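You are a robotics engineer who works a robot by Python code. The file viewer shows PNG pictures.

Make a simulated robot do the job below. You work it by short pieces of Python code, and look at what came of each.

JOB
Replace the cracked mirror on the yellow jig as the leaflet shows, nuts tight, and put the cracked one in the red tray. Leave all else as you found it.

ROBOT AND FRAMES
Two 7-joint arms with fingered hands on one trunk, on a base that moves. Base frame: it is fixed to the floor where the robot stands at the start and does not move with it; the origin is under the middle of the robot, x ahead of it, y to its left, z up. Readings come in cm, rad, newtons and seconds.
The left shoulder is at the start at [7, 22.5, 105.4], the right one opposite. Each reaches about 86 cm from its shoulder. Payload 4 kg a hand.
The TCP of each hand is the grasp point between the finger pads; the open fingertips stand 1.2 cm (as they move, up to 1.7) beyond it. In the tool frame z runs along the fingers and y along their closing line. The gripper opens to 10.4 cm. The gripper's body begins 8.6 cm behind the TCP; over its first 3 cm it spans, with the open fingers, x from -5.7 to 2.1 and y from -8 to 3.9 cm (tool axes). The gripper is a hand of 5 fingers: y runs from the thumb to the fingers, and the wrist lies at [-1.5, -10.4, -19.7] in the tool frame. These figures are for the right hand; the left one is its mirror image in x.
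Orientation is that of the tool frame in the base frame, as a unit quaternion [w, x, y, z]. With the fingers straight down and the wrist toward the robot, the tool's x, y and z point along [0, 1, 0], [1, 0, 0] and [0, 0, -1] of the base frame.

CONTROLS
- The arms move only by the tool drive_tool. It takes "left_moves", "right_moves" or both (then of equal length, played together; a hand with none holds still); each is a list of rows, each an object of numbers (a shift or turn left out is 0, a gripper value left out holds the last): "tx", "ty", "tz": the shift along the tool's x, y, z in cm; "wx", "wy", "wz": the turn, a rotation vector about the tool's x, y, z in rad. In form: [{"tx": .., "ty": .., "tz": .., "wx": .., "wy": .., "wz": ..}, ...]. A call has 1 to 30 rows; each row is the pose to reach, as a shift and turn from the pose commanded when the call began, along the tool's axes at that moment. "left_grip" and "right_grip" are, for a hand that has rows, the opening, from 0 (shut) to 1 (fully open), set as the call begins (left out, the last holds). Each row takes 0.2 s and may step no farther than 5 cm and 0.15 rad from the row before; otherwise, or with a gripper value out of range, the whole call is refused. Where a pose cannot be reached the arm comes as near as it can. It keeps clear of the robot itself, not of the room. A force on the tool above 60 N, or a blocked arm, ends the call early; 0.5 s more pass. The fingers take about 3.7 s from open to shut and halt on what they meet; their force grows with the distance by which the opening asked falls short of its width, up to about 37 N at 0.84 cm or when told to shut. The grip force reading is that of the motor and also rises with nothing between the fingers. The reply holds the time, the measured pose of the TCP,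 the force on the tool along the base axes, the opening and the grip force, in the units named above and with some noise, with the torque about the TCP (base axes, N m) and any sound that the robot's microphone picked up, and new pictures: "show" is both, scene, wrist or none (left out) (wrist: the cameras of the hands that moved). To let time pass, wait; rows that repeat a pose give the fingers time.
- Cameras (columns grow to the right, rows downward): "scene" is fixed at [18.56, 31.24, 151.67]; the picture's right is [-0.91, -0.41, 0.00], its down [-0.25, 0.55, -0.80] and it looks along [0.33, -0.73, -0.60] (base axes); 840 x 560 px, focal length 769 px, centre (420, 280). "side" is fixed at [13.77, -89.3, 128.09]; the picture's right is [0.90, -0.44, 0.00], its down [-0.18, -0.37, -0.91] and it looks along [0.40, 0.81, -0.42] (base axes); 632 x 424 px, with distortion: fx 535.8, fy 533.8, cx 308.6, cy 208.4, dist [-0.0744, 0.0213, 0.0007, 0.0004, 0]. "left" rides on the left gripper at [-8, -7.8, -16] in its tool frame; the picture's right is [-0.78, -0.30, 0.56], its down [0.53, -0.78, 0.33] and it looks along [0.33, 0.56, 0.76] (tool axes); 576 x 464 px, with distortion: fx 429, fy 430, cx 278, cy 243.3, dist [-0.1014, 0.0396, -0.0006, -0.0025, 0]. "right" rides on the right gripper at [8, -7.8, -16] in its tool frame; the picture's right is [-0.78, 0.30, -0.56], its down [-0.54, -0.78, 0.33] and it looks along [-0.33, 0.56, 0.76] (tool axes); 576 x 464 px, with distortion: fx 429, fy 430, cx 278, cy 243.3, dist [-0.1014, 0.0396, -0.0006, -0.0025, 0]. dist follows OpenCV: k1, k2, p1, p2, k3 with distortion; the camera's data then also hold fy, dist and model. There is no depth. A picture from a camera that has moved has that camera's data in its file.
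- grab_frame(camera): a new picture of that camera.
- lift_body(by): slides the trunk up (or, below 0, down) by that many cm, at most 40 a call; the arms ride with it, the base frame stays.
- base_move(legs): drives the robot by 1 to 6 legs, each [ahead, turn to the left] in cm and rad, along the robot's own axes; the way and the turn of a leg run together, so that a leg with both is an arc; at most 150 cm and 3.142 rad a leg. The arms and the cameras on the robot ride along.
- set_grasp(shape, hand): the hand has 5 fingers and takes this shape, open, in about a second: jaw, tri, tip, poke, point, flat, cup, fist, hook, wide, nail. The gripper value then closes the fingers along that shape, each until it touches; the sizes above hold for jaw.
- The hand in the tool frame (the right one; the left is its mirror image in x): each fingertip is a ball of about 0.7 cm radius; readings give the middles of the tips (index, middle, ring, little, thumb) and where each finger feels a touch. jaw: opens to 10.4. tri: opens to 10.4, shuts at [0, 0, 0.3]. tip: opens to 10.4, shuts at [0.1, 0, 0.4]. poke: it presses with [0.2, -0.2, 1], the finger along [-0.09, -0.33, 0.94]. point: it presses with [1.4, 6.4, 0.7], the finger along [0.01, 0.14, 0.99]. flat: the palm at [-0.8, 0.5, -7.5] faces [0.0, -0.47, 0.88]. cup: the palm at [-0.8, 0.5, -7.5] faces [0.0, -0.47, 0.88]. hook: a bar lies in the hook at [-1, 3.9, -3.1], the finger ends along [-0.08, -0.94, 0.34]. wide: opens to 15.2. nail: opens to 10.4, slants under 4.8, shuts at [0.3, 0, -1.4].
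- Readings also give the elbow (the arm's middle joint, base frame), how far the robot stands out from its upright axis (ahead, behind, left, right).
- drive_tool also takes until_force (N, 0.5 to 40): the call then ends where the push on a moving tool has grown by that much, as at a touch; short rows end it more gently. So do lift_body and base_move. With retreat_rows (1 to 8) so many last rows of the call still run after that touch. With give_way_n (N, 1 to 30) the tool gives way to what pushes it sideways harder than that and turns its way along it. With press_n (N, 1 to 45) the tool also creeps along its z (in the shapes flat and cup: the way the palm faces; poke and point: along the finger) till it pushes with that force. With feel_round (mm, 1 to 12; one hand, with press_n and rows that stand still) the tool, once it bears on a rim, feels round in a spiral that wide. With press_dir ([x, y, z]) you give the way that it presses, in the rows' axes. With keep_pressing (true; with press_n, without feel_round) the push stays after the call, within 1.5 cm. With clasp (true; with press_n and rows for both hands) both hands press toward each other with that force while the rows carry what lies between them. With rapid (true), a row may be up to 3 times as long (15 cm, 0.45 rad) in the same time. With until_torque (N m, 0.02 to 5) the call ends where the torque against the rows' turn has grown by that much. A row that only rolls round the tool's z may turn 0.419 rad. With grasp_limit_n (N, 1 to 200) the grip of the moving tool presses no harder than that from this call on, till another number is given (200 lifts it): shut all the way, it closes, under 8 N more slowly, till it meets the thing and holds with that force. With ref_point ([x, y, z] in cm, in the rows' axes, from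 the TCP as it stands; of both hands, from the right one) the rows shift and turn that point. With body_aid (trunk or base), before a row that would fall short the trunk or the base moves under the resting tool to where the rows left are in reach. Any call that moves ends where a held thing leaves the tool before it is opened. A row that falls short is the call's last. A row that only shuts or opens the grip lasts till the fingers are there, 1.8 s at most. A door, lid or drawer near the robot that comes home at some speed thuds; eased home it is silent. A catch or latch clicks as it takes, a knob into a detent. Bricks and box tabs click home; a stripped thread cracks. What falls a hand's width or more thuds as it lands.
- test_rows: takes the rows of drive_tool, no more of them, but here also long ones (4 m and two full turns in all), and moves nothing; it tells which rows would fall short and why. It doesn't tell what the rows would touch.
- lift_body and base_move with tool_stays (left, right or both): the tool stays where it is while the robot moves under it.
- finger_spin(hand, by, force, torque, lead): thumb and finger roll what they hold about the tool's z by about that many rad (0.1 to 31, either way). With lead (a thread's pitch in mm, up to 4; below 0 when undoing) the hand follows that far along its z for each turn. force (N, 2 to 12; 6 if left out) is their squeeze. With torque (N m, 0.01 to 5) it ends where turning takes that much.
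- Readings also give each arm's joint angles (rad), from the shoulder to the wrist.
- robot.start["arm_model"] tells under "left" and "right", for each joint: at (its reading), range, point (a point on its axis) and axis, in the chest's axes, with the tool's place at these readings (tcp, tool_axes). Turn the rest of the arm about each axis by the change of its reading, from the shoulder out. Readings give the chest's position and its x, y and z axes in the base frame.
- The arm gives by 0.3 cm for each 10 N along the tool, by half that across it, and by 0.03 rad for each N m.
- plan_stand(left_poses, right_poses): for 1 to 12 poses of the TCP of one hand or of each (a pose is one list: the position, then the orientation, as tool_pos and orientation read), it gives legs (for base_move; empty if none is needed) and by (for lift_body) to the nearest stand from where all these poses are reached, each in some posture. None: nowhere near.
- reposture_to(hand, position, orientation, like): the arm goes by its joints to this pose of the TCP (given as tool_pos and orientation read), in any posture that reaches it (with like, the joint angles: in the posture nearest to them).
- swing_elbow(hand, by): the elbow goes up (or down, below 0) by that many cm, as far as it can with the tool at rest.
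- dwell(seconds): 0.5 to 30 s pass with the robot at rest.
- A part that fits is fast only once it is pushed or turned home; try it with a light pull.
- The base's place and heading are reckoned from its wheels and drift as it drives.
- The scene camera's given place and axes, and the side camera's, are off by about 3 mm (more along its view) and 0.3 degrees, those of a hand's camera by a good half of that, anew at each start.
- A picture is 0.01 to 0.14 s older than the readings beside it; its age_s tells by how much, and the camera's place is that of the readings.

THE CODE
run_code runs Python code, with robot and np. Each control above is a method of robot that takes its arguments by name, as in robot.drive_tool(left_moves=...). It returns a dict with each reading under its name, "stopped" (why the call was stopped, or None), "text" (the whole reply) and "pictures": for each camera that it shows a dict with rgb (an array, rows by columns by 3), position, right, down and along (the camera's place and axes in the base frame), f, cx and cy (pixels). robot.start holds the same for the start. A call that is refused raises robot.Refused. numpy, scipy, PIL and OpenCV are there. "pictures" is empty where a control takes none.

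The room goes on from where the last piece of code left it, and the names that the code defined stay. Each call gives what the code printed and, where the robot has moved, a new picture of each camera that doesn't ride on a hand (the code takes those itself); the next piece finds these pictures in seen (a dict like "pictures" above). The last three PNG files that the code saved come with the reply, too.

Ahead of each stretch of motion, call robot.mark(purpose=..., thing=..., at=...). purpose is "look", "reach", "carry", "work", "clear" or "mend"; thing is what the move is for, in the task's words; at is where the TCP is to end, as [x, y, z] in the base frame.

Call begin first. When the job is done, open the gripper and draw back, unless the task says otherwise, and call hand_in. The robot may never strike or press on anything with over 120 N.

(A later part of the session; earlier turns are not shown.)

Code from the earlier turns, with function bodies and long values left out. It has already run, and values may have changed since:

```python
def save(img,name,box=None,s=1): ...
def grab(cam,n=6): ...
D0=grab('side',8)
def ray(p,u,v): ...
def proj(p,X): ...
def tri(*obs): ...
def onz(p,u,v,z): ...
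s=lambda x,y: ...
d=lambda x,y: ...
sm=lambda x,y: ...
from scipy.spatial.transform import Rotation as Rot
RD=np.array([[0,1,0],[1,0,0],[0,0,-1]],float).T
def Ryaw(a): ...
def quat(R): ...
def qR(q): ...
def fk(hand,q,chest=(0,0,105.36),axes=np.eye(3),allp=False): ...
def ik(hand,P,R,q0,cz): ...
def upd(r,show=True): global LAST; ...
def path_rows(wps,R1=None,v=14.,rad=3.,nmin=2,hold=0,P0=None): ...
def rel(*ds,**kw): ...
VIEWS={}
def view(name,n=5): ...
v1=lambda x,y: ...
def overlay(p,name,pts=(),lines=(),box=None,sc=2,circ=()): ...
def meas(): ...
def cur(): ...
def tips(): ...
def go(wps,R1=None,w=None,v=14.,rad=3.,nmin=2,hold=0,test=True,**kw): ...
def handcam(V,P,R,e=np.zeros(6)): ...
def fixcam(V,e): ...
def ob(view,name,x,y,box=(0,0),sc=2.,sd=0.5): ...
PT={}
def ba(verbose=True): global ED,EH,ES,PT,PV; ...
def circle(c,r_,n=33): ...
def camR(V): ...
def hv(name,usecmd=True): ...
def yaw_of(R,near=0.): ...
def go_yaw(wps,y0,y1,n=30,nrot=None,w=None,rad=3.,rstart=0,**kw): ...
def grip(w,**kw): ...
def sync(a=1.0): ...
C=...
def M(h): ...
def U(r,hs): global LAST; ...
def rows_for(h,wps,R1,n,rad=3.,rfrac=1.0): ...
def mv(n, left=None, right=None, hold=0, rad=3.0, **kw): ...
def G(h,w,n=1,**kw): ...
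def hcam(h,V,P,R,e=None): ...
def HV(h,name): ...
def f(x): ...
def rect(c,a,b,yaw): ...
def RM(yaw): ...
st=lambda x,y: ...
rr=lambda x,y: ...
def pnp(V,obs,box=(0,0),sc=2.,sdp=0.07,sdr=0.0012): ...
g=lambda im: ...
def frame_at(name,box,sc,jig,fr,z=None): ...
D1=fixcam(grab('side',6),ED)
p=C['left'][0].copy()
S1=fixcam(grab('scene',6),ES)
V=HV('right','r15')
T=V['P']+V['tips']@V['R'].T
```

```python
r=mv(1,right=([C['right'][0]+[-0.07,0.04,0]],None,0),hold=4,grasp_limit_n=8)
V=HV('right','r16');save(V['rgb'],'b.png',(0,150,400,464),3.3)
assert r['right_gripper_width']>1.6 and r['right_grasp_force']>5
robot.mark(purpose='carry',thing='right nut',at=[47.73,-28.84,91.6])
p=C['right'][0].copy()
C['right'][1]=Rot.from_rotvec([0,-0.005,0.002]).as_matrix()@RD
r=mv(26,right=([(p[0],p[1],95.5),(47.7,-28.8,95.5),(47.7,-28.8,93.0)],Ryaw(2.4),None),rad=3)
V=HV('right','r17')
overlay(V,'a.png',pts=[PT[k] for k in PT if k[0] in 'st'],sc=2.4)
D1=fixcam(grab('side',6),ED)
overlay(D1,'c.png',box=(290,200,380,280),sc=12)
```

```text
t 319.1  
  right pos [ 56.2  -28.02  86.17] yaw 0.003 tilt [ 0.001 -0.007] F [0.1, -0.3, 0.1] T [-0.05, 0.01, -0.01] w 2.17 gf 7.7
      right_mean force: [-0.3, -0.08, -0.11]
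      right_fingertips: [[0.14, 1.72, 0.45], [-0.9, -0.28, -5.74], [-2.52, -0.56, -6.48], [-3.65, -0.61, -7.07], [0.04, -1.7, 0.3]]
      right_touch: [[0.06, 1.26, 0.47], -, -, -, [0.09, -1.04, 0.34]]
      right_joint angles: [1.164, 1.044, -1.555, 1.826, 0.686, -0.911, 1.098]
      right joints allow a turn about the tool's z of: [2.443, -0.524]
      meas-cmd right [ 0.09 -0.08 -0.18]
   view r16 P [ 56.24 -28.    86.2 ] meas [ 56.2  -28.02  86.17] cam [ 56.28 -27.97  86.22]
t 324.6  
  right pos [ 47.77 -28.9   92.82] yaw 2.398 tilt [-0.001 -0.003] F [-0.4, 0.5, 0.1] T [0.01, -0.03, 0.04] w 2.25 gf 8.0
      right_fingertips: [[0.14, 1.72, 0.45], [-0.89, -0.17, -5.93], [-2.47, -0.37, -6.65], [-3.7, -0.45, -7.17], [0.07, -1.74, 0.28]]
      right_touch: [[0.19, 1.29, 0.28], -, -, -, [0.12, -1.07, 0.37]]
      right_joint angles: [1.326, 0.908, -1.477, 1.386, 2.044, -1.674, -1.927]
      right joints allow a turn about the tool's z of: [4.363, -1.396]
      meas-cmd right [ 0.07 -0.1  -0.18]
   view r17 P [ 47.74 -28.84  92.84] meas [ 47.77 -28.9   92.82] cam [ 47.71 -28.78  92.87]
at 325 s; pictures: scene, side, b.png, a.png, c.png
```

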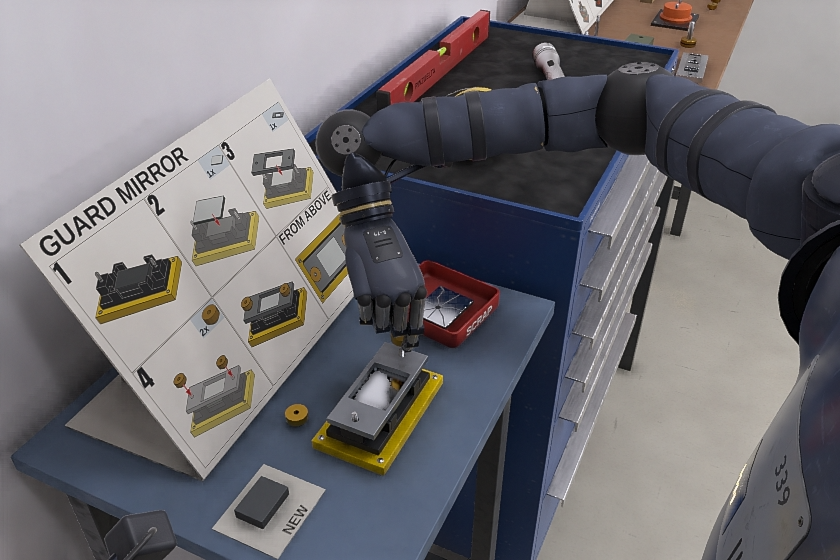

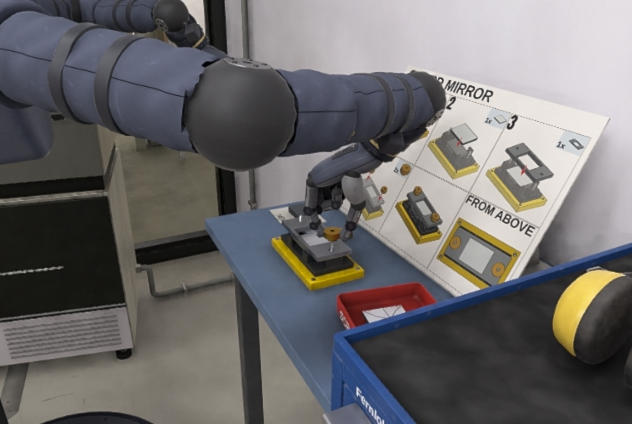

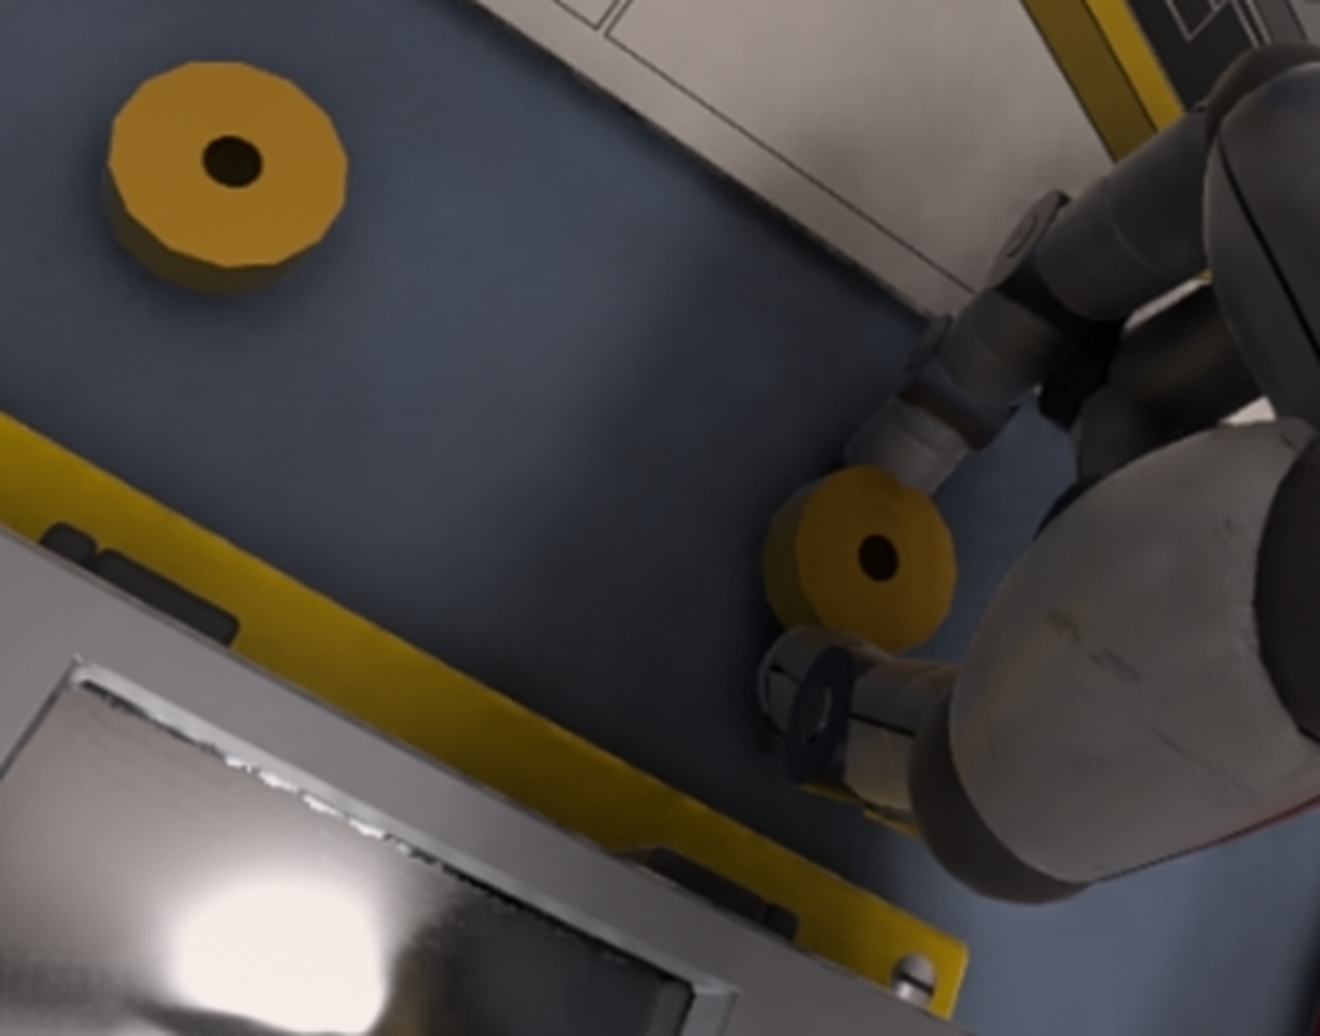

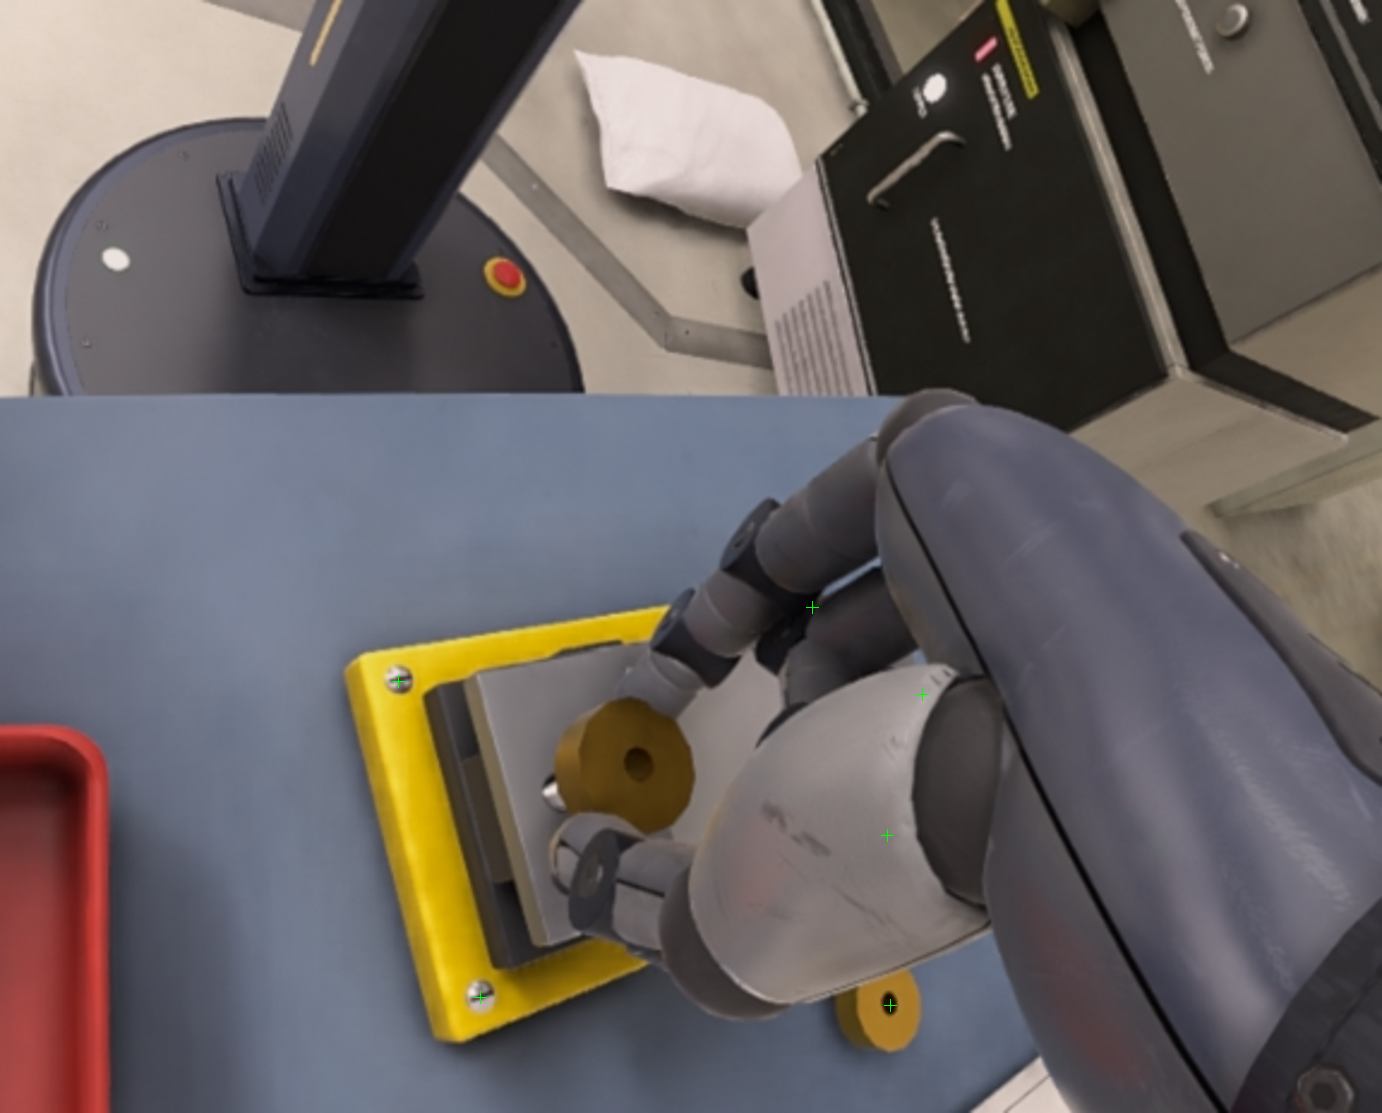

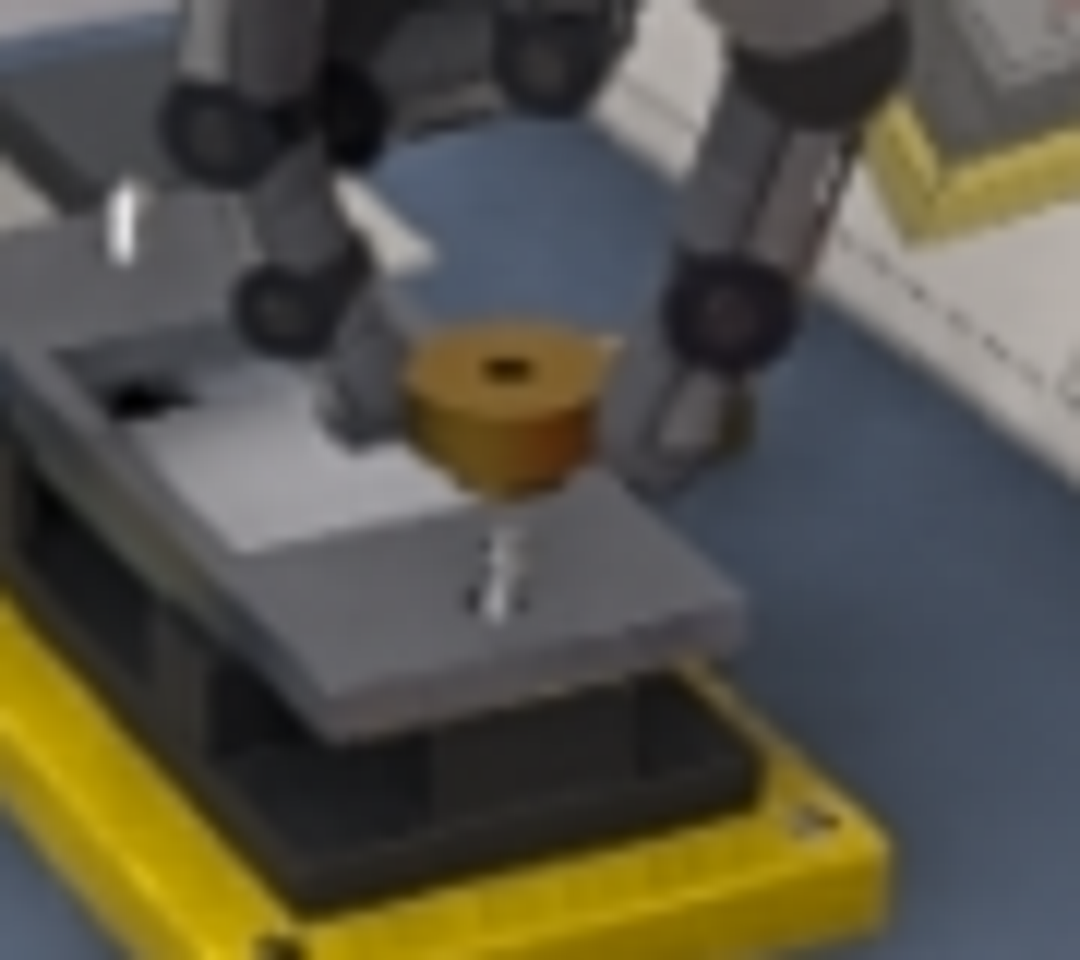

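```python
c16=pnp(VIEWS['r16'],dict(tnL=(232,161),sFR=(913,980)),(0,150),3.3)
n16=onz(c16,878/3.3,150+557/3.3,PT['tnR'][2]);nt=c16['R'].T@(n16-c16['P']);print('nut on table',n16,'in tool',nt.round(2))
c17=pnp(VIEWS['r17'],dict(sNR=(399,679),sFR=(481,996),tnL=(889,1003)),(0,0),2.4)
print('pred',(c17['P']+c17['R']@nt).round(2),onz(c17,639/2.4,764/2.4,c17['P'][2]-nt[2]),'stud',PT['nutR'].round(2))
off=np.array([255+693/9,185+509/9])-proj(D1,PT['nutR'])[0];print(off)
u,v=np.array([290+508/12,200+369/12])-off
print(tri((c17,639/2.4,764/2.4),(D1,u,v)), (proj(D1,[47.73,-28.84,92.9])[0]+off-[290,200])*12)
```

```text
pnp P [ 56.134 -28.016  86.255] res [ 0.5 -0.8 -0.5  1.2 -1.5 -0.3  0.8  0.3 -0.1 -0.7]
nut on table [ 56.18 -27.93  86.33] in tool [ 0.09  0.05 -0.07]
   pnp P [ 47.791 -28.861  92.848] res [ 0.   0.6 -0.5 -0.6  0.7  0.5  0.7 -0.3  0.1  0.2 -0.2 -0.2]
pred [ 47.7  -28.89  92.92] [ 47.68 -28.88  92.92] stud [ 47.72 -28.85  91.15]
[-0.1156838   0.03189378]
(array([ 47.69, -28.93,  92.99]), [0.0, 0.0]) [507.11593623 371.34420716]
at 325 s; pictures: none, as the robot has not moved
```

```python
C['right'][0][2]=92.85
p=C['right'][0]+[0.03,0.05,0]
r=mv(11,right=([(p[0],p[1],92.5),(p[0],p[1],91.25)],None,None),rad=0.1,until_force=2.5)
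V=HV('right','r18')
overlay(V,'a.png',pts=[PT[k] for k in PT if k[0] in 'st'],box=(120,220,400,464),sc=4)
D1=fixcam(grab('side',6),ED)
overlay(D1,'c.png',box=(290,200,380,280),sc=12)
```

```text
t 327.5 STOP stopped in row 11 (right hand): the force on the tool changed by as much as was asked; the commanded pose now lies on the row's line, as far along as the tool got
  right pos [ 47.73 -28.75  91.34] yaw 2.398 tilt [-0.003 -0.003] F [0.7, -1.2, 1.2] T [0.04, 0.04, 0.01] w 2.3 gf 7.9
      right_fingertips: [[0.09, 1.57, 0.34], [-0.89, -0.17, -5.93], [-2.47, -0.37, -6.65], [-3.7, -0.45, -7.17], [0.09, -1.81, 0.31]]
      right_touch: [[0.13, 1.22, 0.25], -, -, -, [0.14, -1.22, 0.32]]
      right_joint angles: [1.316, 0.897, -1.508, 1.374, 2.042, -1.641, -1.946]
      right joints allow a turn about the tool's z of: [4.363, -1.396]
      meas-cmd right [-0.  0.  0.]
   view r18 P [ 47.76 -28.77  91.34] meas [ 47.73 -28.75  91.34] cam [ 47.79 -28.79  91.35]
at 328 s; pictures: scene, side, a.png, c.png
```

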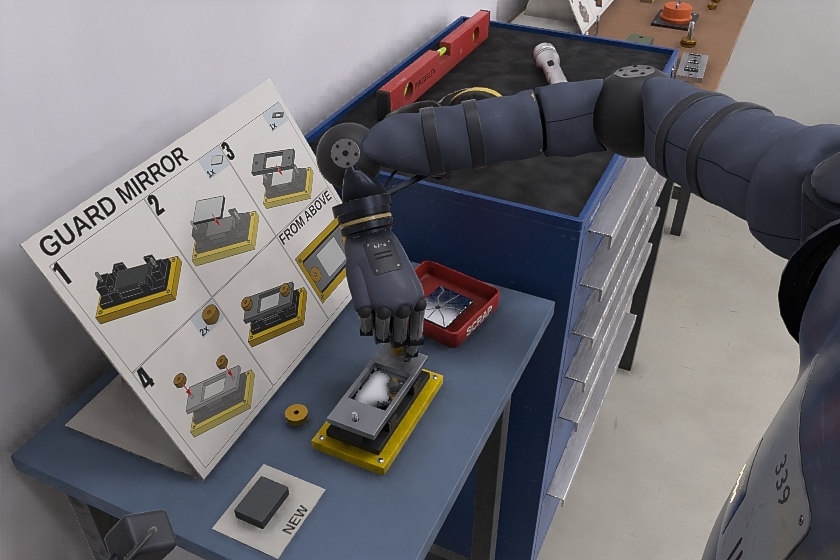

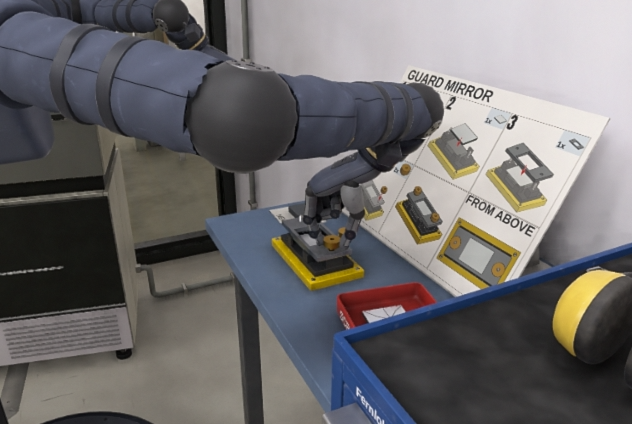

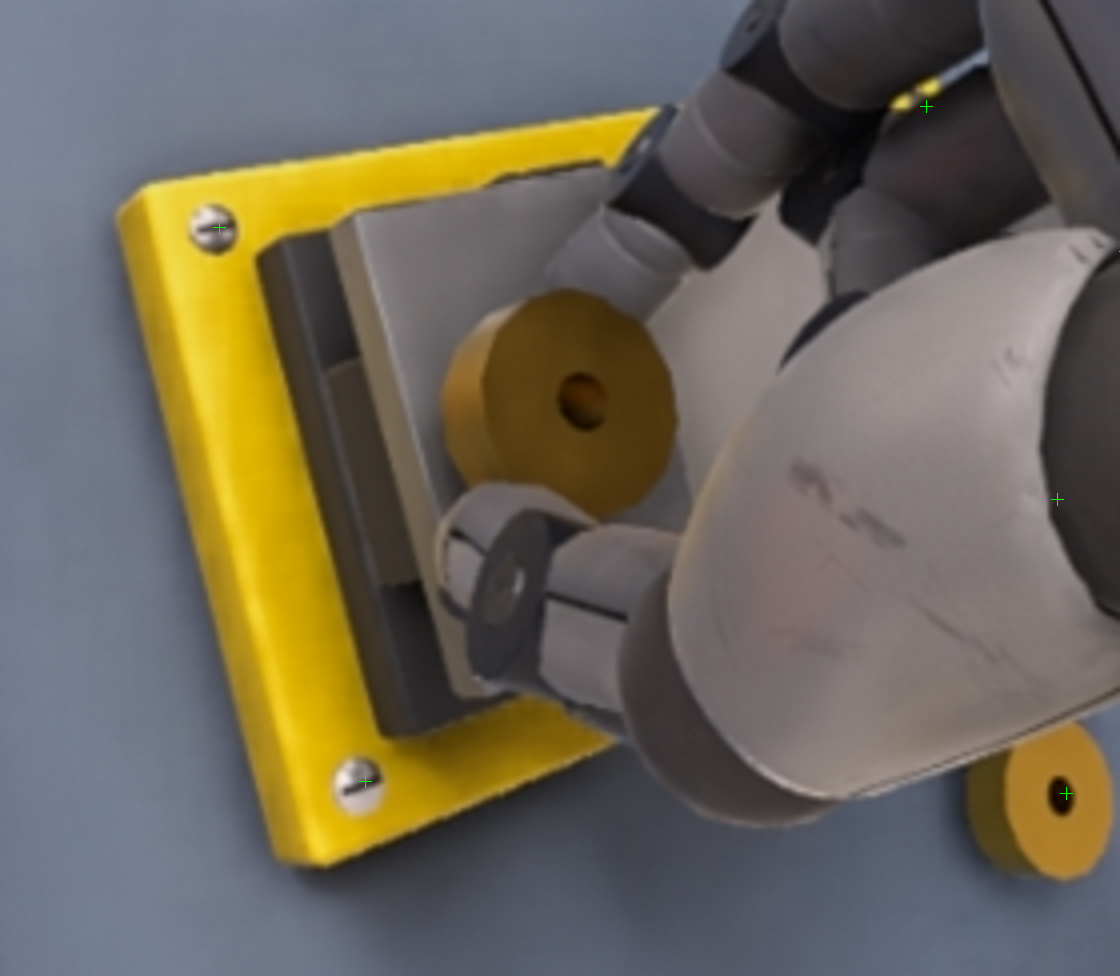

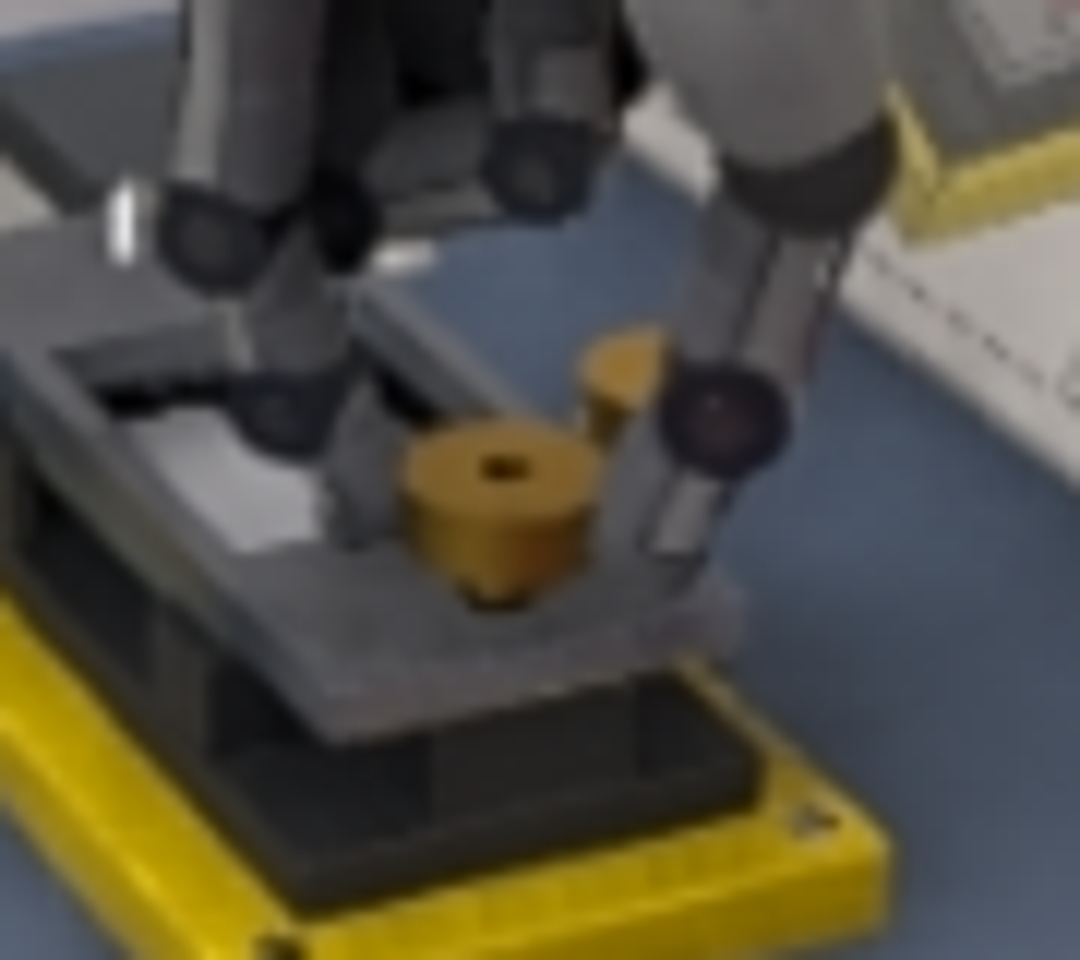

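```python
robot.mark(purpose='work',thing='right nut',at=[47.73,-28.84,91.1])
r=U(robot.finger_spin(hand='right',by=16,force=8,lead=1.0),['right'])
V=HV('right','r19')
overlay(V,'a.png',pts=[PT[k] for k in PT if k[0] in 'st'],box=(120,220,400,464),sc=4)
D1=fixcam(grab('side',6),ED)
overlay(D1,'c.png',box=(290,200,380,280),sc=12)
```

```text
t 369.4  
  right pos [ 47.74 -28.72  91.21] yaw 2.398 tilt [-0.003 -0.003] F [-0.6, -0.2, -0.3] T [0.01, 0.0, 0.02] w 2.83 gf 0.0
      right_fingertips: [[0.53, 2.07, 0.37], [-0.95, -0.21, -5.11], [-2.46, -0.48, -6.01], [-3.63, -0.63, -6.65], [-0.3, -2.14, 0.24]]
      right_joint angles: [1.312, 0.899, -1.508, 1.374, 2.04, -1.637, -1.95]
      fingers rolled: 15.97
      strokes: 21
   view r19 P [ 47.7  -28.71  91.21] meas [ 47.74 -28.72  91.21] cam [ 47.65 -28.69  91.21]
at 369 s; pictures: scene, side, a.png, c.png
```

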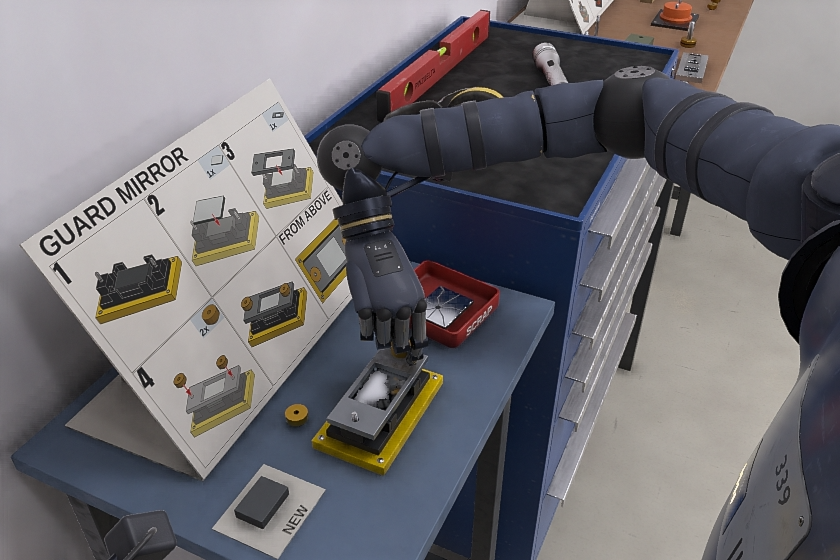

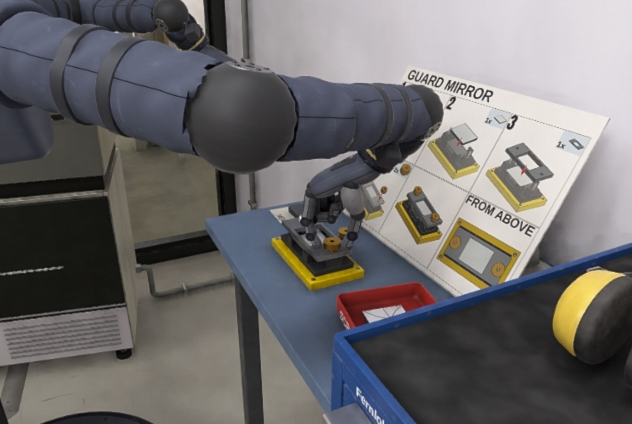

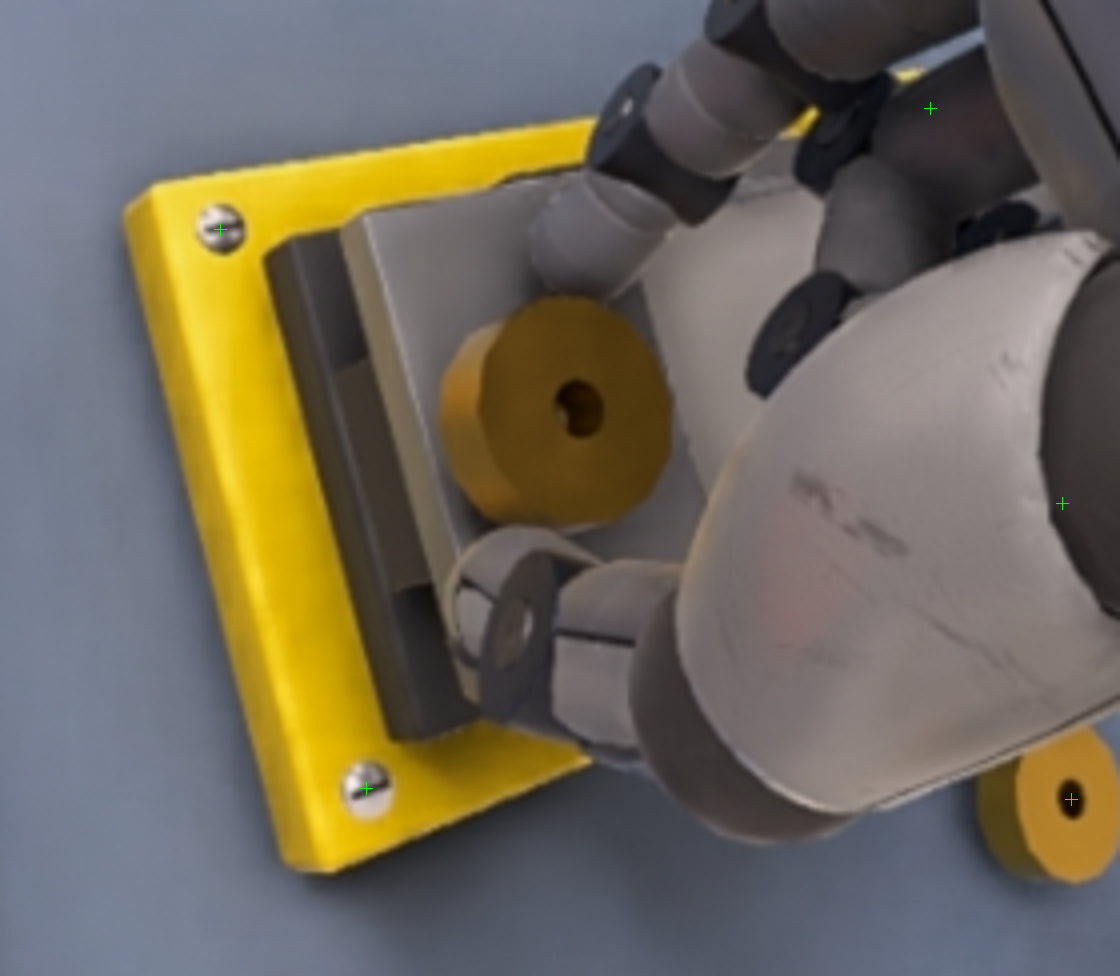

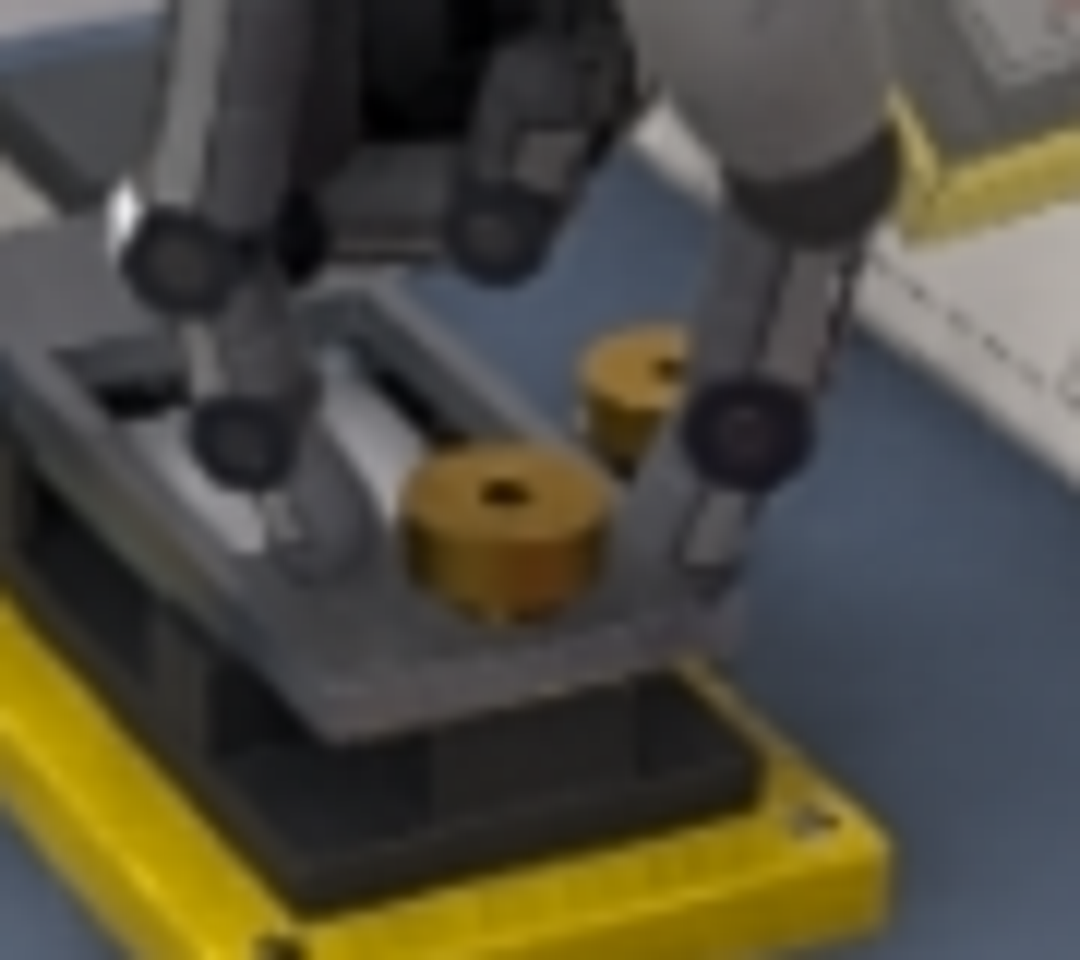

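```python
r=U(robot.finger_spin(hand='right',by=10,force=10,lead=1.0),['right'])
V=HV('right','r20')
overlay(V,'a.png',pts=[PT[k] for k in PT if k[0] in 'st']+[PT['nutR']],box=(120,220,400,464),sc=4)
D1=fixcam(grab('side',6),ED)
im=np.hstack([D0['rgb'][215:270,295:360],D1['rgb'][215:270,295:360]]);save(im,'b.png',None,11)
```

```text
t 420.8  
  right pos [ 47.89 -28.55  90.77] yaw 2.186 tilt [0.007 0.019] F [-0.5, 0.1, 0.5] T [0.02, 0.02, -0.02] w 3.68 gf 7.3
      right_mean force: [0.14, -0.26, 3.29]
      right_fingertips: [[-0.09, 2.8, 0.41], [-0.8, -0.38, -4.69], [-2.55, -0.67, -5.69], [-3.76, -0.78, -6.17], [0.03, -2.45, 0.4]]
      right_touch: [[-0.02, 2.66, 1.02], -, -, -, -]
      right_joint angles: [1.115, 0.916, -1.223, 1.389, 1.958, -1.635, -1.752]
      fingers rolled: 10.001
      strokes: 17
   view r20 P [ 47.85 -28.52  90.81] meas [ 47.89 -28.55  90.77] cam [ 47.8  -28.49  90.85]
at 421 s; pictures: scene, side, a.png, b.png
```

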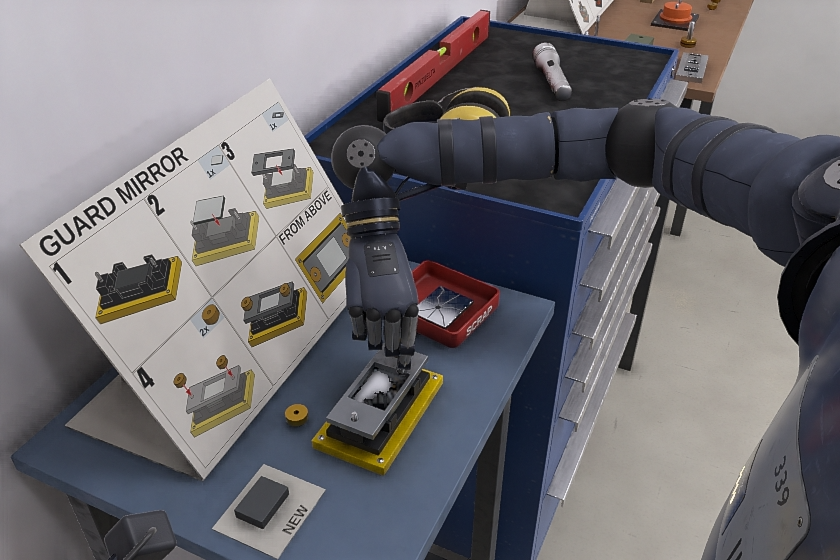

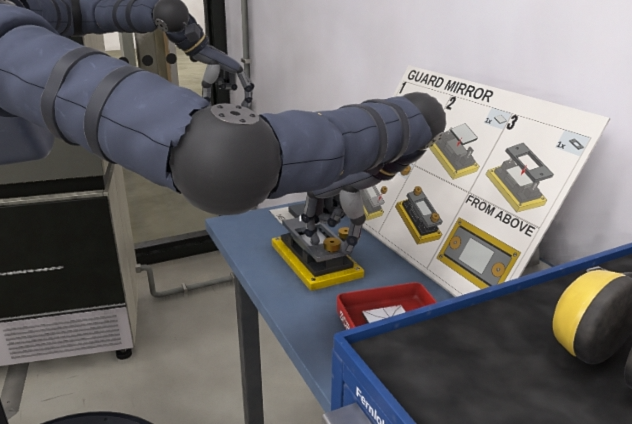

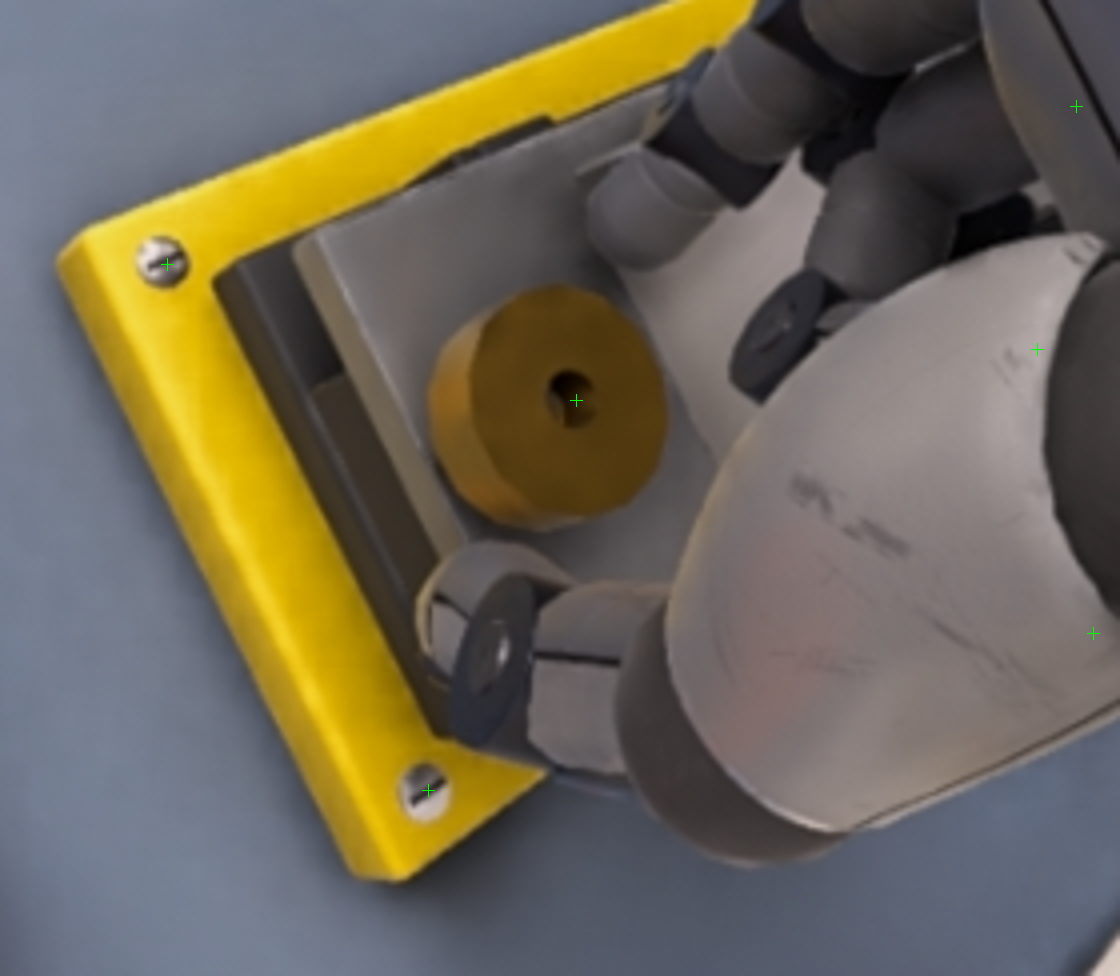

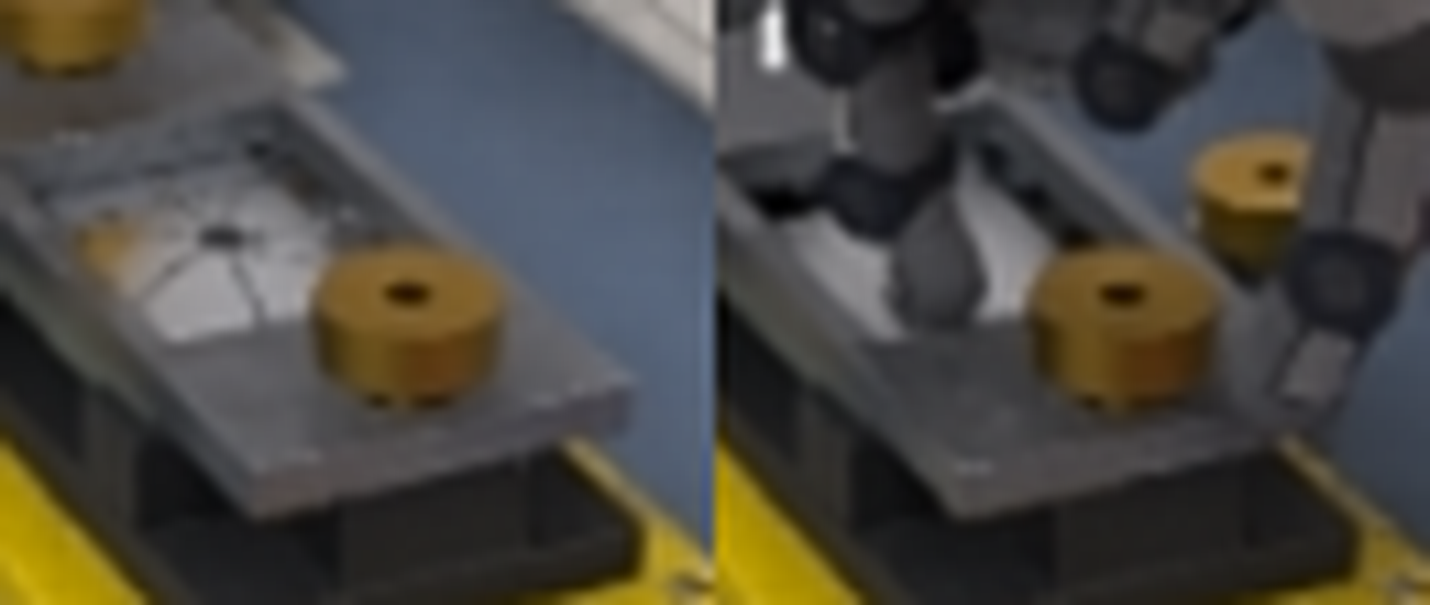

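```python
print(r['text'])
V=VIEWS['r20'];C['right']=[V['P'].copy(),V['R'].copy()]
r=mv(3,right=([(47.75,-28.8,91.2)],Ryaw(2.19),3.5))
V=HV('right','r21')
overlay(V,'a.png',pts=[PT[k] for k in PT if k[0] in 'st']+[PT['nutR']],box=(120,220,400,464),sc=4)
```

```text
t: 420.8
left_tool_pos: [50.0, 24.05, 99.85]
left_orientation: [-0.001, 0.716, 0.698, 0.001]
left_force: [-0.4, 0.7, 0.5]
left_mean force: [0.08, -0.13, 0.2]
left_ft_torque: [0.02, -0.02, 0.01]
left_gripper_width: 7.08
left_grasp_force: 0.2
left_shape: tri
left_fingertips: [[-0.91, 4.2, 0.41], [0.89, 4.22, 0.36], [2.52, -0.58, -5.59], [3.67, -0.78, -6.15], [-0.01, -4.33, 0.23]]
left_joint angles: [1.335, 1.14, -1.377, 2.197, 0.915, -1.286, 1.093]
left_elbow: [22.37, 51.72, 118.7]
right_tool_pos: [47.89, -28.55, 90.77]
right_orientation: [-0.008, -0.303, 0.953, 0.006]
right_force: [-0.5, 0.1, 0.5]
right_mean force: [0.14, -0.26, 3.29]
right_ft_torque: [0.02, 0.02, -0.02]
right_gripper_width: 3.68
right_grasp_force: 7.3
right_shape: tip
right_fingertips: [[-0.09, 2.8, 0.41], [-0.8, -0.38, -4.69], [-2.55, -0.67, -5.69], [-3.76, -0.78, -6.17], [0.03, -2.45, 0.4]]
right_touch: [[-0.02, 2.66, 1.02], -, -, -, -]
right_joint angles: [1.115, 0.916, -1.223, 1.389, 1.958, -1.635, -1.752]
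right_elbow: [26.75, -47.36, 113.04]
trunk travel left (down, up): [-71.4, 22.6]
robot x, y, heading: [0.15, -0.31, -0.002]
stands out: [61.3, 27.0, 58.5, 54.7]
chest position: [0.04, -0.06, 121.98]
chest axes: [[1.0, 0.0, -0.0004], [0.0, 1.0, 0.0001], [0.0004, -0.0001, 1.0]]
fingers rolled: 10.001
strokes: 17
t 421.9 STOP stopped in row 3 (right hand): the held thing left the tool; the commanded pose is now the measured one
  right pos [ 47.93 -28.83  91.06] yaw 2.188 tilt [ 0.003 -0.001] F [0.1, 0.4, -0.1] T [-0.03, 0.0, 0.0] w 3.38 gf 0.1
      right_fingertips: [[-0.1, 2.48, 0.43], [-0.76, -0.37, -4.91], [-2.51, -0.82, -5.74], [-3.66, -0.86, -6.37], [0.06, -2.58, 0.32]]
      right_joint angles: [1.117, 0.937, -1.218, 1.415, 1.95, -1.628, -1.754]
      right joints allow a turn about the tool's z of: [4.189, -1.571]
      meas-cmd right [ 0.18 -0.03  0.  ]
   view r21 P [ 47.84 -28.85  91.07] meas [ 47.93 -28.83  91.06] cam [ 47.76 -28.87  91.07]
at 422 s; pictures: scene, side, a.png
```

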